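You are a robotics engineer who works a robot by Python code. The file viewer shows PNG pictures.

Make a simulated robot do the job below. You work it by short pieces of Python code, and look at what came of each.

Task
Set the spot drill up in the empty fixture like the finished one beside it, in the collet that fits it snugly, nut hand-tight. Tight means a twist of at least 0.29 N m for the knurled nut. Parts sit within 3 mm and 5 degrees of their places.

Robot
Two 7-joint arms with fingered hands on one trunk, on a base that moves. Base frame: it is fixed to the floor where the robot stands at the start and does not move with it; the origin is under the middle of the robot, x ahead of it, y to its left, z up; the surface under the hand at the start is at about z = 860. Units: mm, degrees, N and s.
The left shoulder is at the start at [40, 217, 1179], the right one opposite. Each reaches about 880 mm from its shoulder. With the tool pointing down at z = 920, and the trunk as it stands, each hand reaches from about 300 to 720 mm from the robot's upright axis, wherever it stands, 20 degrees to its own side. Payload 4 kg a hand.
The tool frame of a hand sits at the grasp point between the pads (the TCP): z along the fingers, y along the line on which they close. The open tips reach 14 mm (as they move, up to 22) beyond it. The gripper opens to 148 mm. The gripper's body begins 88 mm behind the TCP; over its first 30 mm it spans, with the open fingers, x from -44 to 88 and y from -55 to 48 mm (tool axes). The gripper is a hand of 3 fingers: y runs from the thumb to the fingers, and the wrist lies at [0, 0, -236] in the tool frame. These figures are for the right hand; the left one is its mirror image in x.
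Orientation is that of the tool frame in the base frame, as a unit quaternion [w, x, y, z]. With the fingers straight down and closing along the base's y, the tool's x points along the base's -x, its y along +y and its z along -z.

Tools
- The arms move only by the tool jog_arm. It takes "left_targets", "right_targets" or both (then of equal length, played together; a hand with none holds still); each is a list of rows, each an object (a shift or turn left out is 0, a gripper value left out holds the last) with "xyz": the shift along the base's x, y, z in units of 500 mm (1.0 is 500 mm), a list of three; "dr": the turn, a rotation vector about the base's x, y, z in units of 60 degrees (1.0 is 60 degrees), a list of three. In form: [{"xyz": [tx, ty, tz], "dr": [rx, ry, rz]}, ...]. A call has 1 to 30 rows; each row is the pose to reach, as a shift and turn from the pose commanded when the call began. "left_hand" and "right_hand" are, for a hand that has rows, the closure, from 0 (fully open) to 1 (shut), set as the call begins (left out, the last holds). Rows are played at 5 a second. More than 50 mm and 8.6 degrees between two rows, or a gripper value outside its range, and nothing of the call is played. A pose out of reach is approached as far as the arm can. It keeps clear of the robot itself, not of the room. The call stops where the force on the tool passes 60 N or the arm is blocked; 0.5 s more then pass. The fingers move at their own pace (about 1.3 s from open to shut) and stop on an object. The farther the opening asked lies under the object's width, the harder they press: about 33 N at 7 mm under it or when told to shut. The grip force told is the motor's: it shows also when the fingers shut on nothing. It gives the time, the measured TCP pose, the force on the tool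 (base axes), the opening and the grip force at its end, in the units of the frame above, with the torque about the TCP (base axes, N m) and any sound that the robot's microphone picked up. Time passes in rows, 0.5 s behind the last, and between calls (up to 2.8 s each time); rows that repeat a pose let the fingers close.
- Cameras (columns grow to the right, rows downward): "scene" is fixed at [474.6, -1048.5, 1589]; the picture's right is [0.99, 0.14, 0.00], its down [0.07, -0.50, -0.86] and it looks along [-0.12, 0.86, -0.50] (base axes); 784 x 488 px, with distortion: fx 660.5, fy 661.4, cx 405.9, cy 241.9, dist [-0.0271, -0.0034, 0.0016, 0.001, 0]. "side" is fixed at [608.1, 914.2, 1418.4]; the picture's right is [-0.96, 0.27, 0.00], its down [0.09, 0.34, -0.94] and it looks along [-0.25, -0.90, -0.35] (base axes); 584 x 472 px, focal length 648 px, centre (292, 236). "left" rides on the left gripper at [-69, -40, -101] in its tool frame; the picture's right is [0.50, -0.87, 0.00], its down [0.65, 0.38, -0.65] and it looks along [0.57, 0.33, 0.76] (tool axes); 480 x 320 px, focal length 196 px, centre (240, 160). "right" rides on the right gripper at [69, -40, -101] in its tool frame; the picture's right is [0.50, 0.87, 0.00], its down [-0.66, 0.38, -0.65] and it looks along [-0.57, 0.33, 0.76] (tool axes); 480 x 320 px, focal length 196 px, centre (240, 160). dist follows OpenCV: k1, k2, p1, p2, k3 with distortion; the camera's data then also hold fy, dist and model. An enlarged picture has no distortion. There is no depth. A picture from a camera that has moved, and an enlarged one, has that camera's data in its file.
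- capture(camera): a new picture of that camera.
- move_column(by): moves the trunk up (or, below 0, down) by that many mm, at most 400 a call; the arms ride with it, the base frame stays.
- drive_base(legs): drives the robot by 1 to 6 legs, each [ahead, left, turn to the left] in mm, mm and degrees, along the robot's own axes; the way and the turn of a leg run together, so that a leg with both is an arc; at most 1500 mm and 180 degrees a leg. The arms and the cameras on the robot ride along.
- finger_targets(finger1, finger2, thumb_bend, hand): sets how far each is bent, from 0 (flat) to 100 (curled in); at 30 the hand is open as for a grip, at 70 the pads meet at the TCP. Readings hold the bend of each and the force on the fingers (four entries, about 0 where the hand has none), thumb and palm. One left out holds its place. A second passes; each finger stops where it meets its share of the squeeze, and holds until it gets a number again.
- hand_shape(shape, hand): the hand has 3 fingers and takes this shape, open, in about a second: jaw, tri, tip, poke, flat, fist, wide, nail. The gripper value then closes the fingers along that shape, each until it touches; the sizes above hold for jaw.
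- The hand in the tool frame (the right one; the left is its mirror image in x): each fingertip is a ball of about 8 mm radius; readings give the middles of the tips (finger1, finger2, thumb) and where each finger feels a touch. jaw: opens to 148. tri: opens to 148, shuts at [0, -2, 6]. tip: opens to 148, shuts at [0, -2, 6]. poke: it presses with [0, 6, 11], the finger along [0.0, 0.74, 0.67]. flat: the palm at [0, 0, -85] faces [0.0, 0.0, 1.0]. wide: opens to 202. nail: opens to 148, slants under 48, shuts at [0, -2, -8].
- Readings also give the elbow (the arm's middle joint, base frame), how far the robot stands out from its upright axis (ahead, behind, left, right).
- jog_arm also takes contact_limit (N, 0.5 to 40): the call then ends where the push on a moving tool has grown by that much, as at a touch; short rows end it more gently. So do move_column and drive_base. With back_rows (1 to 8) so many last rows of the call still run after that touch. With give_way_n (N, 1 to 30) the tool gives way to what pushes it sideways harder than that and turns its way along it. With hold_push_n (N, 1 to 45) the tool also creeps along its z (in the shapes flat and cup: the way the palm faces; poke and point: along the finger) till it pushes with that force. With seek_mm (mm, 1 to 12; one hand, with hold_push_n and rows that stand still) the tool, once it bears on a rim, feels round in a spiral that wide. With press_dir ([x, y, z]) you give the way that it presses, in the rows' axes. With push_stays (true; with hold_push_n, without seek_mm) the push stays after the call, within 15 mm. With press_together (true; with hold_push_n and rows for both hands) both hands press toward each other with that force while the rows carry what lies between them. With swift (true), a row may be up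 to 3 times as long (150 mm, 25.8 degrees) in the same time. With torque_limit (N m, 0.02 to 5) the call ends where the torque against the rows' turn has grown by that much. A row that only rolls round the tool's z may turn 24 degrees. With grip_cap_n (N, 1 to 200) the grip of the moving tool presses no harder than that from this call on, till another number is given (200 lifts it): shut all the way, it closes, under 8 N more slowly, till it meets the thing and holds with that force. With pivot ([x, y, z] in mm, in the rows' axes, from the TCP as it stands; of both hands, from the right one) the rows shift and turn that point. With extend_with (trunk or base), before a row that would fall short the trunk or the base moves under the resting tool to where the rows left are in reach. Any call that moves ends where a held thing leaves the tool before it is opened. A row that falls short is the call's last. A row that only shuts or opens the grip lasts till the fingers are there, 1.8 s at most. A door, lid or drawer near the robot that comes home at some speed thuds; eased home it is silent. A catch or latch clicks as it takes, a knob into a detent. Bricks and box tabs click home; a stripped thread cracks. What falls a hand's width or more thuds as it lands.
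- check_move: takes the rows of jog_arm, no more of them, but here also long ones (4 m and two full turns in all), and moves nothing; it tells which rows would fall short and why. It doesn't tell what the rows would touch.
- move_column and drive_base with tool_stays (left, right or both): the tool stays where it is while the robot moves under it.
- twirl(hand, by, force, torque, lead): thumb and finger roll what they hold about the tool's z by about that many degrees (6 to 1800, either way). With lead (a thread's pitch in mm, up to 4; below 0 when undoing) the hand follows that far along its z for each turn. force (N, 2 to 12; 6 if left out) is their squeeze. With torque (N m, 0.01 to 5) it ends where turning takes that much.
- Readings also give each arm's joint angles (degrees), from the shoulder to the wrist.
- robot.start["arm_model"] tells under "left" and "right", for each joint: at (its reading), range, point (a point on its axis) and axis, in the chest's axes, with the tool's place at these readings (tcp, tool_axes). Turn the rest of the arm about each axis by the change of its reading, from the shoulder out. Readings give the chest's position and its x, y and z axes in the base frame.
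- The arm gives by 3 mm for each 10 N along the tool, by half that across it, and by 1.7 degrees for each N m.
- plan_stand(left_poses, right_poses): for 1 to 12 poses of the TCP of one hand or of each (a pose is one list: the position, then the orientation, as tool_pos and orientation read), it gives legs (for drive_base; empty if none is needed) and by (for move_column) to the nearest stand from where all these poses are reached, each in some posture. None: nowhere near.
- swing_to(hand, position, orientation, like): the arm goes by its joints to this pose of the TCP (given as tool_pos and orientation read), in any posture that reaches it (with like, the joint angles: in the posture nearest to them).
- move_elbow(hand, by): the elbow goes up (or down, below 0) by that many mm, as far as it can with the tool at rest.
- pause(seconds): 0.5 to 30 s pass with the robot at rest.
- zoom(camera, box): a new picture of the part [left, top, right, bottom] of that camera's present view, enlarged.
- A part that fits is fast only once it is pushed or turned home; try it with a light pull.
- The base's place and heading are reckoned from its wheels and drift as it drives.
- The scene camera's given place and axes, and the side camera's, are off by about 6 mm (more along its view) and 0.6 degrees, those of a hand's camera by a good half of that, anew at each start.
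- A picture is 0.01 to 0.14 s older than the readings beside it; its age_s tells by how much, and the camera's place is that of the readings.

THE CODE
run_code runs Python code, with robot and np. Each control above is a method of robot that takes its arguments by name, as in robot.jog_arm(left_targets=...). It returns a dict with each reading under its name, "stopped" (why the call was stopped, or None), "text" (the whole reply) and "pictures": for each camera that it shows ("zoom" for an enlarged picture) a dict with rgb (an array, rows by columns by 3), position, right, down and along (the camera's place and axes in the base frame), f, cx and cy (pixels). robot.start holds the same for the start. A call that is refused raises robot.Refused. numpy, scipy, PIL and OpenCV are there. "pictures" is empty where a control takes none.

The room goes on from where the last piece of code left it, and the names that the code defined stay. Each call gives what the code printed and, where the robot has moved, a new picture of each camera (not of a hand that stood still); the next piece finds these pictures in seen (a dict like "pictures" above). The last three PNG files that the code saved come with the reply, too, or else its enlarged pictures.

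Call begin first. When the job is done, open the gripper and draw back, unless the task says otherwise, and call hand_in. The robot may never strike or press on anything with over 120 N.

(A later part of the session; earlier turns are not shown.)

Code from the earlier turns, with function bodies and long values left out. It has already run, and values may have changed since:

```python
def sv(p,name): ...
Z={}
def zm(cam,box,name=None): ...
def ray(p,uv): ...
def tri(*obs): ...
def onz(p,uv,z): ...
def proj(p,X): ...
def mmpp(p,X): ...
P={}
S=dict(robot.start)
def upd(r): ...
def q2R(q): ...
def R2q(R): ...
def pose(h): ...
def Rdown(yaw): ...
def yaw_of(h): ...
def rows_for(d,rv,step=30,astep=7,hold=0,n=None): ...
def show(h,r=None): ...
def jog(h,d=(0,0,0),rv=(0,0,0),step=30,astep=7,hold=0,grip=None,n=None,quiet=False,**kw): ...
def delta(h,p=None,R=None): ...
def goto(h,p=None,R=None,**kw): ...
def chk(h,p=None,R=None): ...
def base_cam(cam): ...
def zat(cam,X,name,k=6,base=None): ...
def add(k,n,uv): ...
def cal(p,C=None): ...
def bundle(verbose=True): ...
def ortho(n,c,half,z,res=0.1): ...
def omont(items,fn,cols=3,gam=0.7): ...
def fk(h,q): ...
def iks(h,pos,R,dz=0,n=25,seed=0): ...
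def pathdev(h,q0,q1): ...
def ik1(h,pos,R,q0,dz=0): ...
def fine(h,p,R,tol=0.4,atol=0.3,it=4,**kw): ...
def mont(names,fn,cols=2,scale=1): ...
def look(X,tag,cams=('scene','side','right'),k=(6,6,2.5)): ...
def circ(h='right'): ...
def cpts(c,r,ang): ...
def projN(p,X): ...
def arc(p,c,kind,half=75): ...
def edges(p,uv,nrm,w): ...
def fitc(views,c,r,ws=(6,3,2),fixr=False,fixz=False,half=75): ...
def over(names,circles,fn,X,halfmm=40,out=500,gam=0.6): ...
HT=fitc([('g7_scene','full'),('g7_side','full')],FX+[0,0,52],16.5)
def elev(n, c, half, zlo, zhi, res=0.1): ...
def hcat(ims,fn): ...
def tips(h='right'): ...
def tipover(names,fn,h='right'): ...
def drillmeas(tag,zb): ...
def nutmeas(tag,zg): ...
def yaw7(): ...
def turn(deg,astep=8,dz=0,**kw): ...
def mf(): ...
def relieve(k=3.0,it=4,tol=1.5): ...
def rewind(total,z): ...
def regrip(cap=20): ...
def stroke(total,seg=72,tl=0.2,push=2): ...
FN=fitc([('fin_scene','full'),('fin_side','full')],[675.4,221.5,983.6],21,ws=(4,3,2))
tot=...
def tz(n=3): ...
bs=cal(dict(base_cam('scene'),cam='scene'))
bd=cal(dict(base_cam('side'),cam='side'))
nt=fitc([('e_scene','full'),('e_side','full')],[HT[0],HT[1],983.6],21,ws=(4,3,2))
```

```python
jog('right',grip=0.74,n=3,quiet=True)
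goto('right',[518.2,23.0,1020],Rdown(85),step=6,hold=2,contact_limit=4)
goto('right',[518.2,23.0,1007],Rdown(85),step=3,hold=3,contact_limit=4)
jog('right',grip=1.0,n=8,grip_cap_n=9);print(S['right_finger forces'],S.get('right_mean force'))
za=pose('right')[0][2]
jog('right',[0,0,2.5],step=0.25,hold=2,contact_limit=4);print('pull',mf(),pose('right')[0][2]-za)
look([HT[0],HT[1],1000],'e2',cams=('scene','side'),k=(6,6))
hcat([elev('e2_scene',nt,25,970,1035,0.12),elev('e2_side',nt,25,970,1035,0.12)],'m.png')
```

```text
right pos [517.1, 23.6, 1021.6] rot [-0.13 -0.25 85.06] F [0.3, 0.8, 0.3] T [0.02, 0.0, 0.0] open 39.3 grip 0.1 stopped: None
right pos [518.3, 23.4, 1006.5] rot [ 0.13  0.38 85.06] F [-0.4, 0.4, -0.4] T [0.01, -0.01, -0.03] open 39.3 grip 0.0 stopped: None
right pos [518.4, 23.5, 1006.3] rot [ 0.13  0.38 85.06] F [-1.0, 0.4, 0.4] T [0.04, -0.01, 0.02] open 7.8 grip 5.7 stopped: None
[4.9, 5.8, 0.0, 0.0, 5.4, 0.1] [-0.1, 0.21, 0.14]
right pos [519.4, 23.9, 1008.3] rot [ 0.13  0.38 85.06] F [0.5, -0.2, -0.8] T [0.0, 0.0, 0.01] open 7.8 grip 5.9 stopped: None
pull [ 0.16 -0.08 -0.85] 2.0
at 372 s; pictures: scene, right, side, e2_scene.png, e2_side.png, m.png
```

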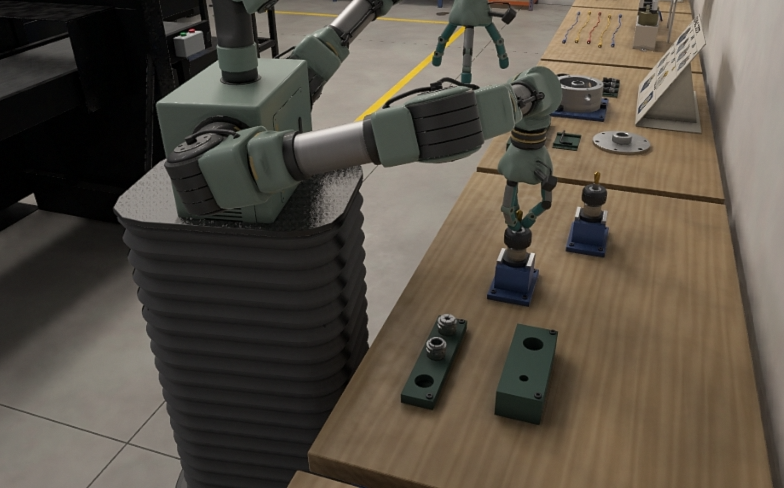

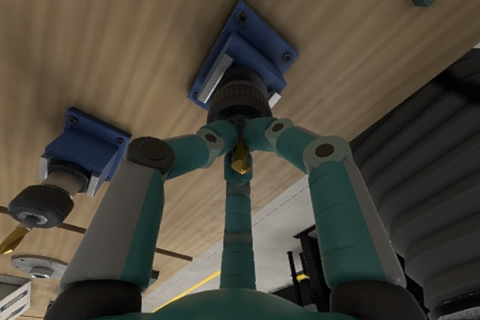

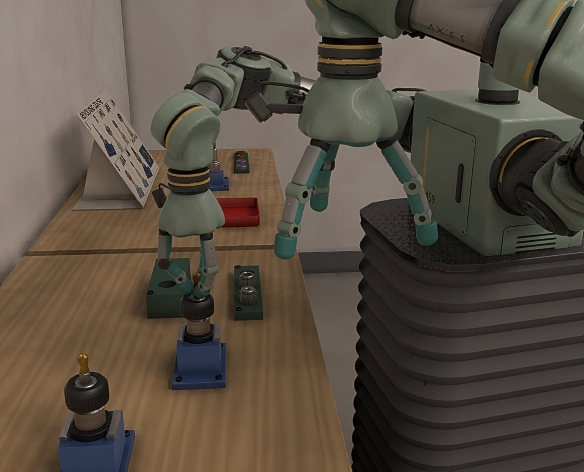

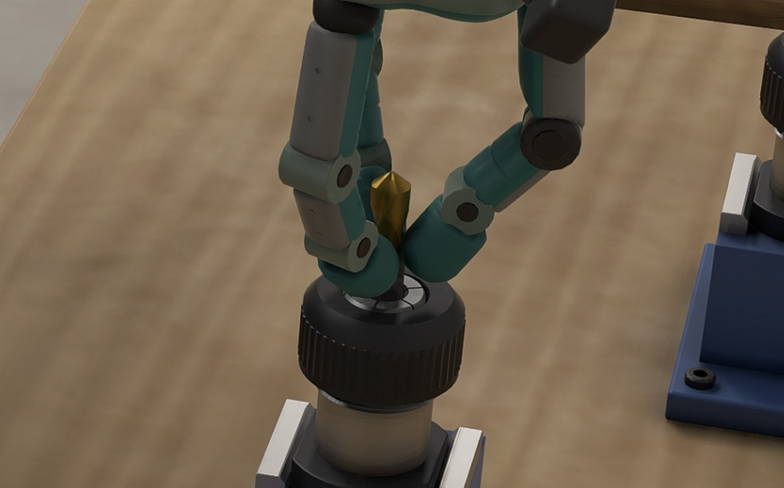

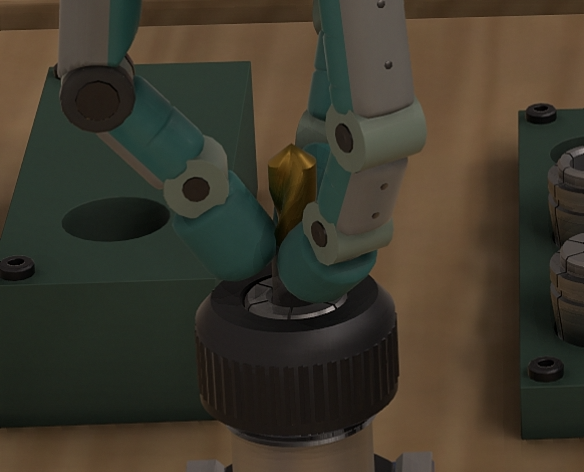

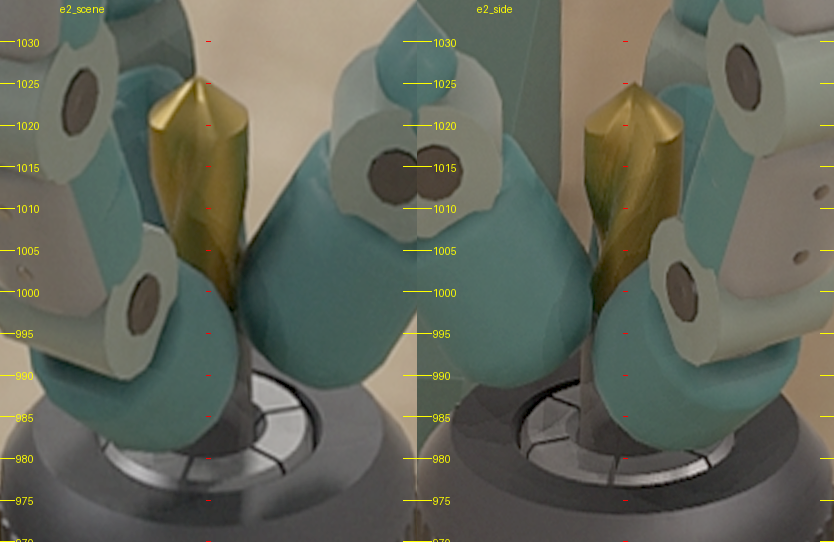

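```python
jog('right',[0,0,-5],step=0.4,hold=2,contact_limit=2.5);print(mf())
jog('right',grip=0.5,n=7)
goto('right',[517.2,23.8,977.5],Rdown(85),step=5,hold=2,contact_limit=4)
jog('right',[0,0,0],[0,0,60],astep=10,hold=1)
fine('right',[517.2,23.8,977.5],Rdown(145),it=2,tol=0.6,atol=0.5,step=3)
regrip(28);print('rest torque',tz(2))
zat('right',[HT[0],HT[1],975],'k0',k=3.5,base=cal(dict(base_cam('right'),cam='right')))
for i in range(6):
    r=turn(-1,astep=0.5,torque_limit=0.3)
    t=tz(2);print('   torque',t)
    if t.mean()>0.45: break
zat('right',[HT[0],HT[1],975],'k1',k=3.5,base=cal(dict(base_cam('right'),cam='right')))
mont(['k0','k1'],'m.png')
```

```text
right pos [520.2, 23.4, 1004.6] rot [ 0.13  0.38 85.06] F [-0.4, 0.6, 1.5] T [-0.05, 0.04, -0.04] open 8.3 grip 9.0 stopped: stopped in row 14 (right hand): the force on the tool changed by as much as was asked; the commanded pose now lies on the row's line, as far along as the tool got
[-0.22 -0.12  0.64]
right pos [520.4, 23.4, 1004.3] rot [ 0.13  0.38 85.06] F [0.5, -0.1, 0.7] T [0.01, 0.0, 0.02] open 73.9 grip 0.0 stopped: None
right pos [515.6, 24.5, 978.4] rot [ 0.    0.13 85.06] F [-0.2, -0.4, 0.3] T [0.01, 0.03, 0.0] open 73.9 grip 0.0 stopped: None
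right pos [515.5, 24.6, 978.5] rot [ -0.     0.15 144.98] F [-1.3, -1.2, -0.2] T [0.01, -0.01, 0.01] open 73.9 grip 0.1 stopped: None
right pos [517.7, 23.0, 975.5] rot [  0.46   0.3  144.98] F [-0.1, 0.2, 0.3] T [0.04, 0.01, 0.0] open 73.9 grip 0.0 stopped: None
right pos [518.6, 23.3, 975.5] rot [  0.46   0.3  145.09] F [0.4, 1.5, 0.5] T [-0.01, -0.02, 0.03] open 45.4 grip 28.1 stopped: None
   [23.2, 24.1, 0.1, 0.0, 26.9, 0.1] (array([-1.028,  0.375]), np.float64(29.589623169076518), array([4.7, 4.9, 4.6])) [0.44, 0.97, 0.03]
rest torque [0.05 0.06]
right pos [518.3, 23.4, 975.5] rot [ -0.     0.3  144.25] F [1.0, 0.5, -0.5] T [0.0, -0.01, 0.12] open 45.4 grip 28.1 stopped: None
   j7 -10.8 [24.2, 24.2, 0.1, 0.0, 27.8, 0.1] ["right joints allow a turn about the tool's z of: [210.0, -160.0]"]
   torque [0.09 0.16]
right pos [518.3, 23.3, 975.5] rot [  0.15   0.3  143.53] F [2.6, 1.0, 0.5] T [0.03, -0.01, 0.22] open 45.2 grip 28.0 stopped: None
   j7 -10.1 [24.2, 24.6, 0.1, 0.0, 28.4, 0.0] ["right joints allow a turn about the tool's z of: [210.0, -160.0]"]
   torque [0.22 0.22]
right pos [518.5, 23.2, 975.5] rot [ -0.     0.15 142.55] F [-1.0, -0.4, 0.2] T [0.03, 0.0, 0.27] open 45.2 grip 28.1 stopped: None
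   j7 -9.1 [23.4, 26.6, 0.0, 0.1, 27.7, 0.0] ["right joints allow a turn about the tool's z of: [210.0, -160.0]"]
   torque [0.32 0.34]
right pos [518.6, 23.0, 975.6] rot [  0.15   0.3  141.57] F [-1.7, 0.1, 0.1] T [0.04, 0.05, 0.43] open 45.2 grip 28.2 stopped: None
   j7 -8.5 [23.9, 27.9, 0.1, 0.1, 26.9, 0.0] ["right joints allow a turn about the tool's z of: [210.0, -160.0]"]
   torque [0.36 0.39]
right pos [518.7, 23.0, 975.5] rot [ -0.3   -0.   140.74] F [-2.7, 0.3, -0.7] T [0.03, 0.05, 0.47] open 45.2 grip 27.9 stopped: None
   j7 -7.3 [23.6, 28.8, 0.0, 0.0, 26.9, 0.0] ["right joints allow a turn about the tool's z of: [180.0, -160.0]"]
   torque [0.52 0.45]
at 397 s; pictures: scene, right, side, m.png
```

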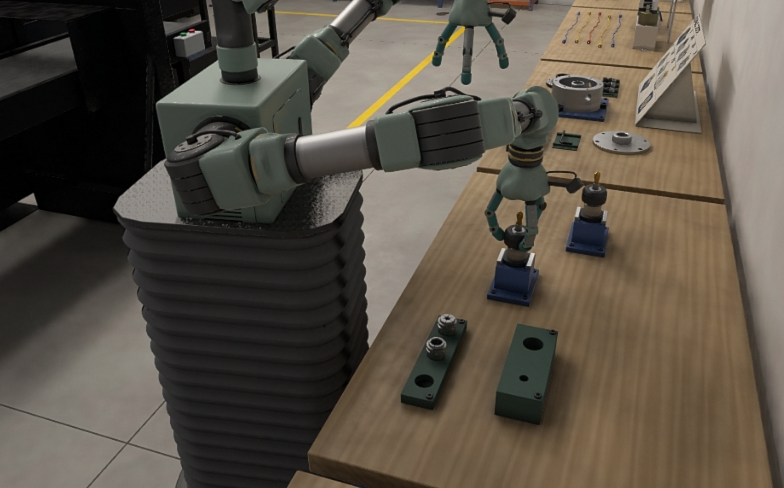

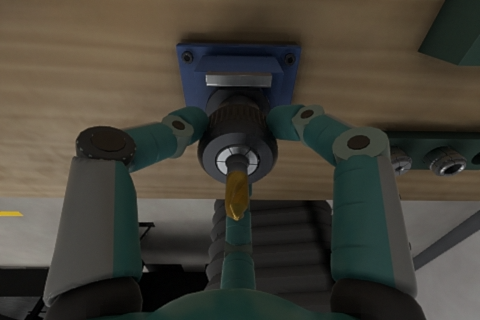

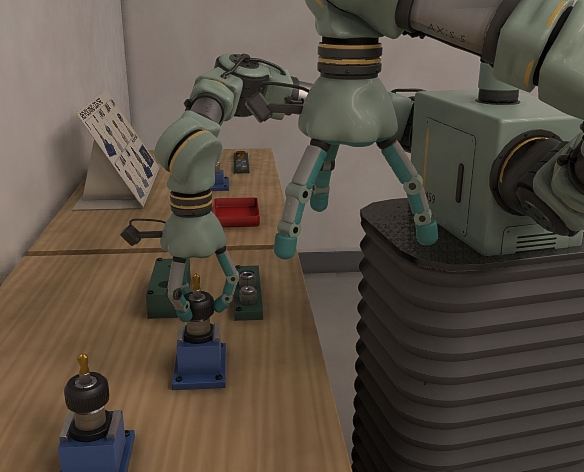

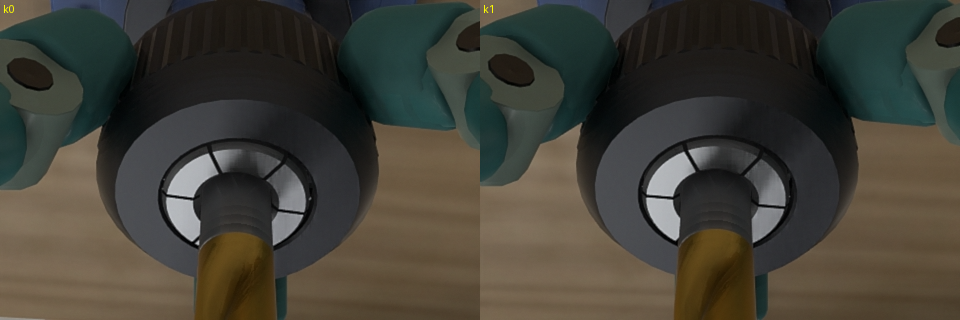

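```python
jog('right',grip=0.5,n=6)
jog('right',[0,0,100],step=8,hold=1,contact_limit=5)
goto('right',[450,-150,1190],Rdown(90),step=25,astep=7,grip=0.0,hold=2)
upd(robot.pause(seconds=2))
bs=cal(dict(base_cam('scene'),cam='scene'));bd=cal(dict(base_cam('side'),cam='side'))
zat('scene',[HT[0],HT[1],970],'f_scene',base=bs);zat('side',[HT[0],HT[1],970],'f_side',k=5,base=bd)
zat('scene',P['fincol']-[0,0,10],'fin2_scene',base=bs);zat('side',P['fincol']-[0,0,10],'fin2_side',k=5,base=bd)
nt=fitc([('f_scene','full'),('f_side','full')],[HT[0],HT[1],983.6],21,ws=(4,3,2))
FN2=fitc([('fin2_scene','full'),('fin2_side','full')],FN[:3],21,ws=(4,3,2))
hcat([elev('f_scene',nt,35,895,1030,0.18),elev('fin2_scene',FN,35,895,1030,0.18),elev('f_side',nt,35,895,1030,0.18),elev('fin2_side',FN,35,895,1030,0.18)],'m.png')
zat('scene',P['c2'],'f_rack',k=4,base=bs);sv(Z['f_rack'],'m2.png')
```

```text
right pos [516.8, 22.9, 977.3] rot [ -0.3    0.15 139.87] F [-1.0, 0.0, 0.4] T [0.03, 0.03, -0.02] open 73.3 grip 0.0 stopped: None
right pos [517.9, 24.0, 1076.0] rot [ -0.3    0.15 139.87] F [-0.7, 0.0, -0.5] T [0.02, 0.0, 0.0] open 73.3 grip 0.0 stopped: None
right pos [450.6, -151.2, 1189.8] rot [ 0.25 -0.   90.16] F [-0.3, 0.7, 0.4] T [0.0, -0.01, 0.0] open 147.2 grip 0.0 stopped: None
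fit [518.44  24.72 983.8   20.97] median px 0.24
fit [675.05 220.84 983.9   20.95] median px 0.26
at 409 s; pictures: scene, right, side, m.png, m2.png
```

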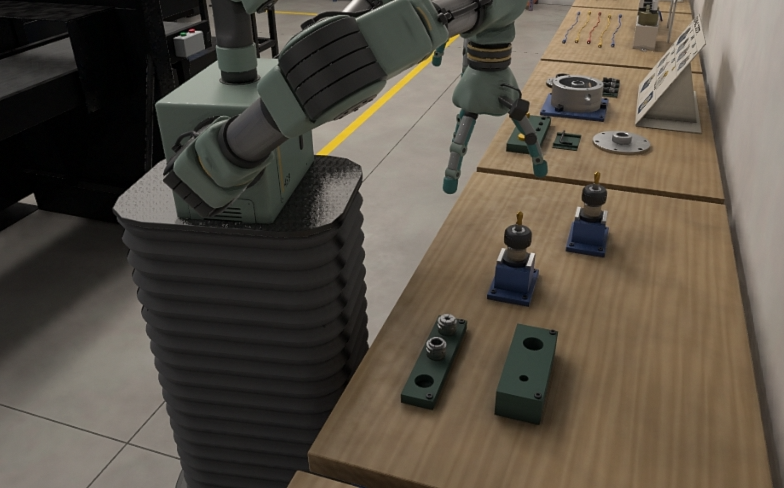

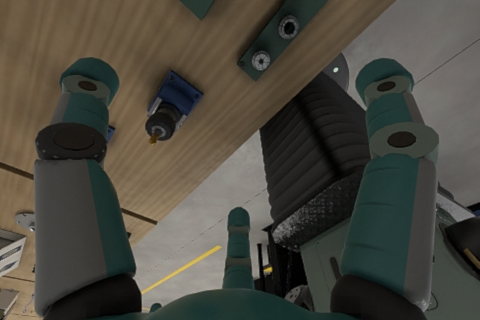

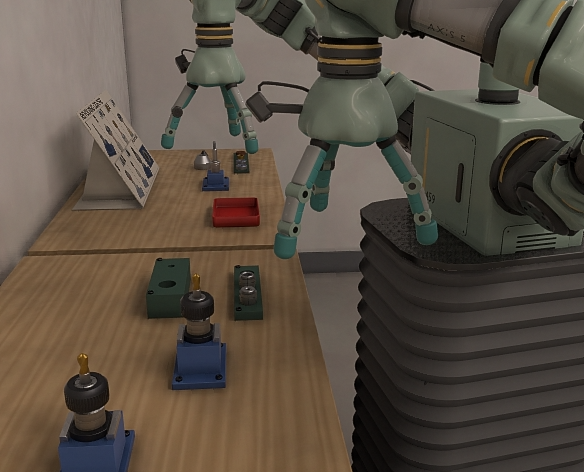

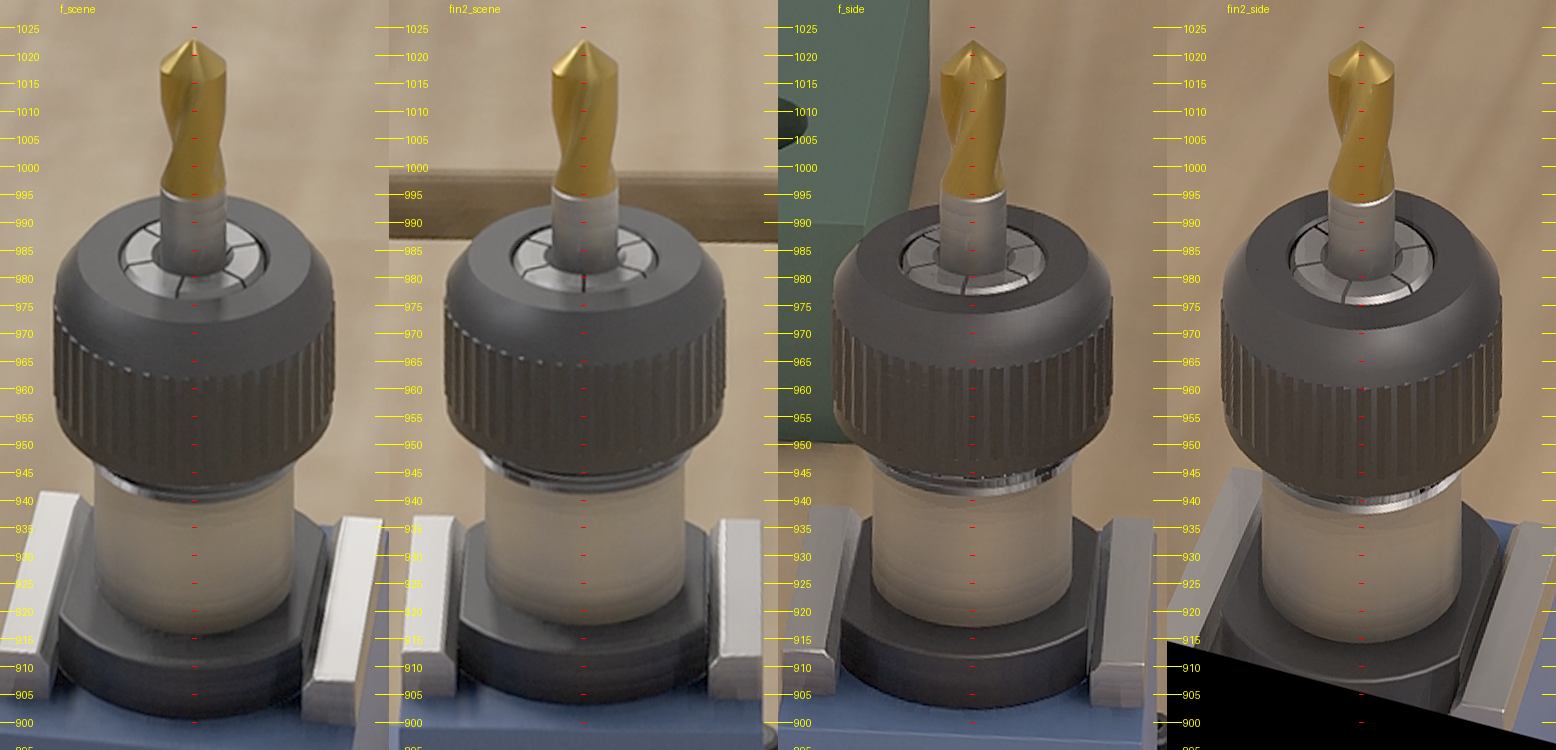

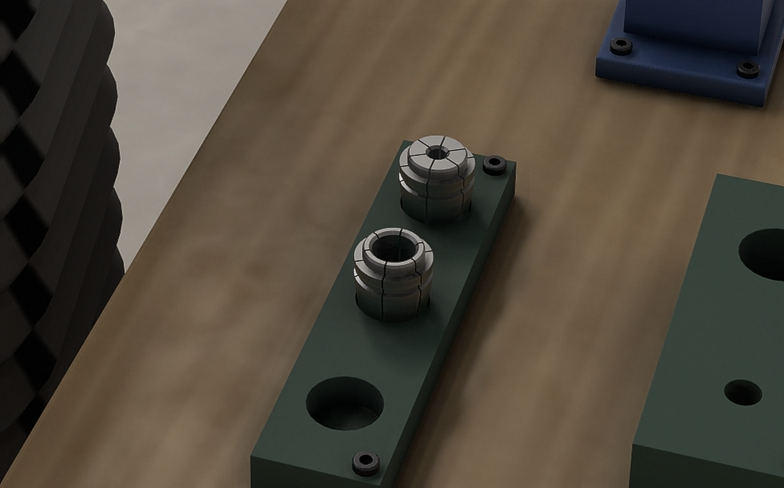

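Request:
hand_in()

```text
Handed in.
```

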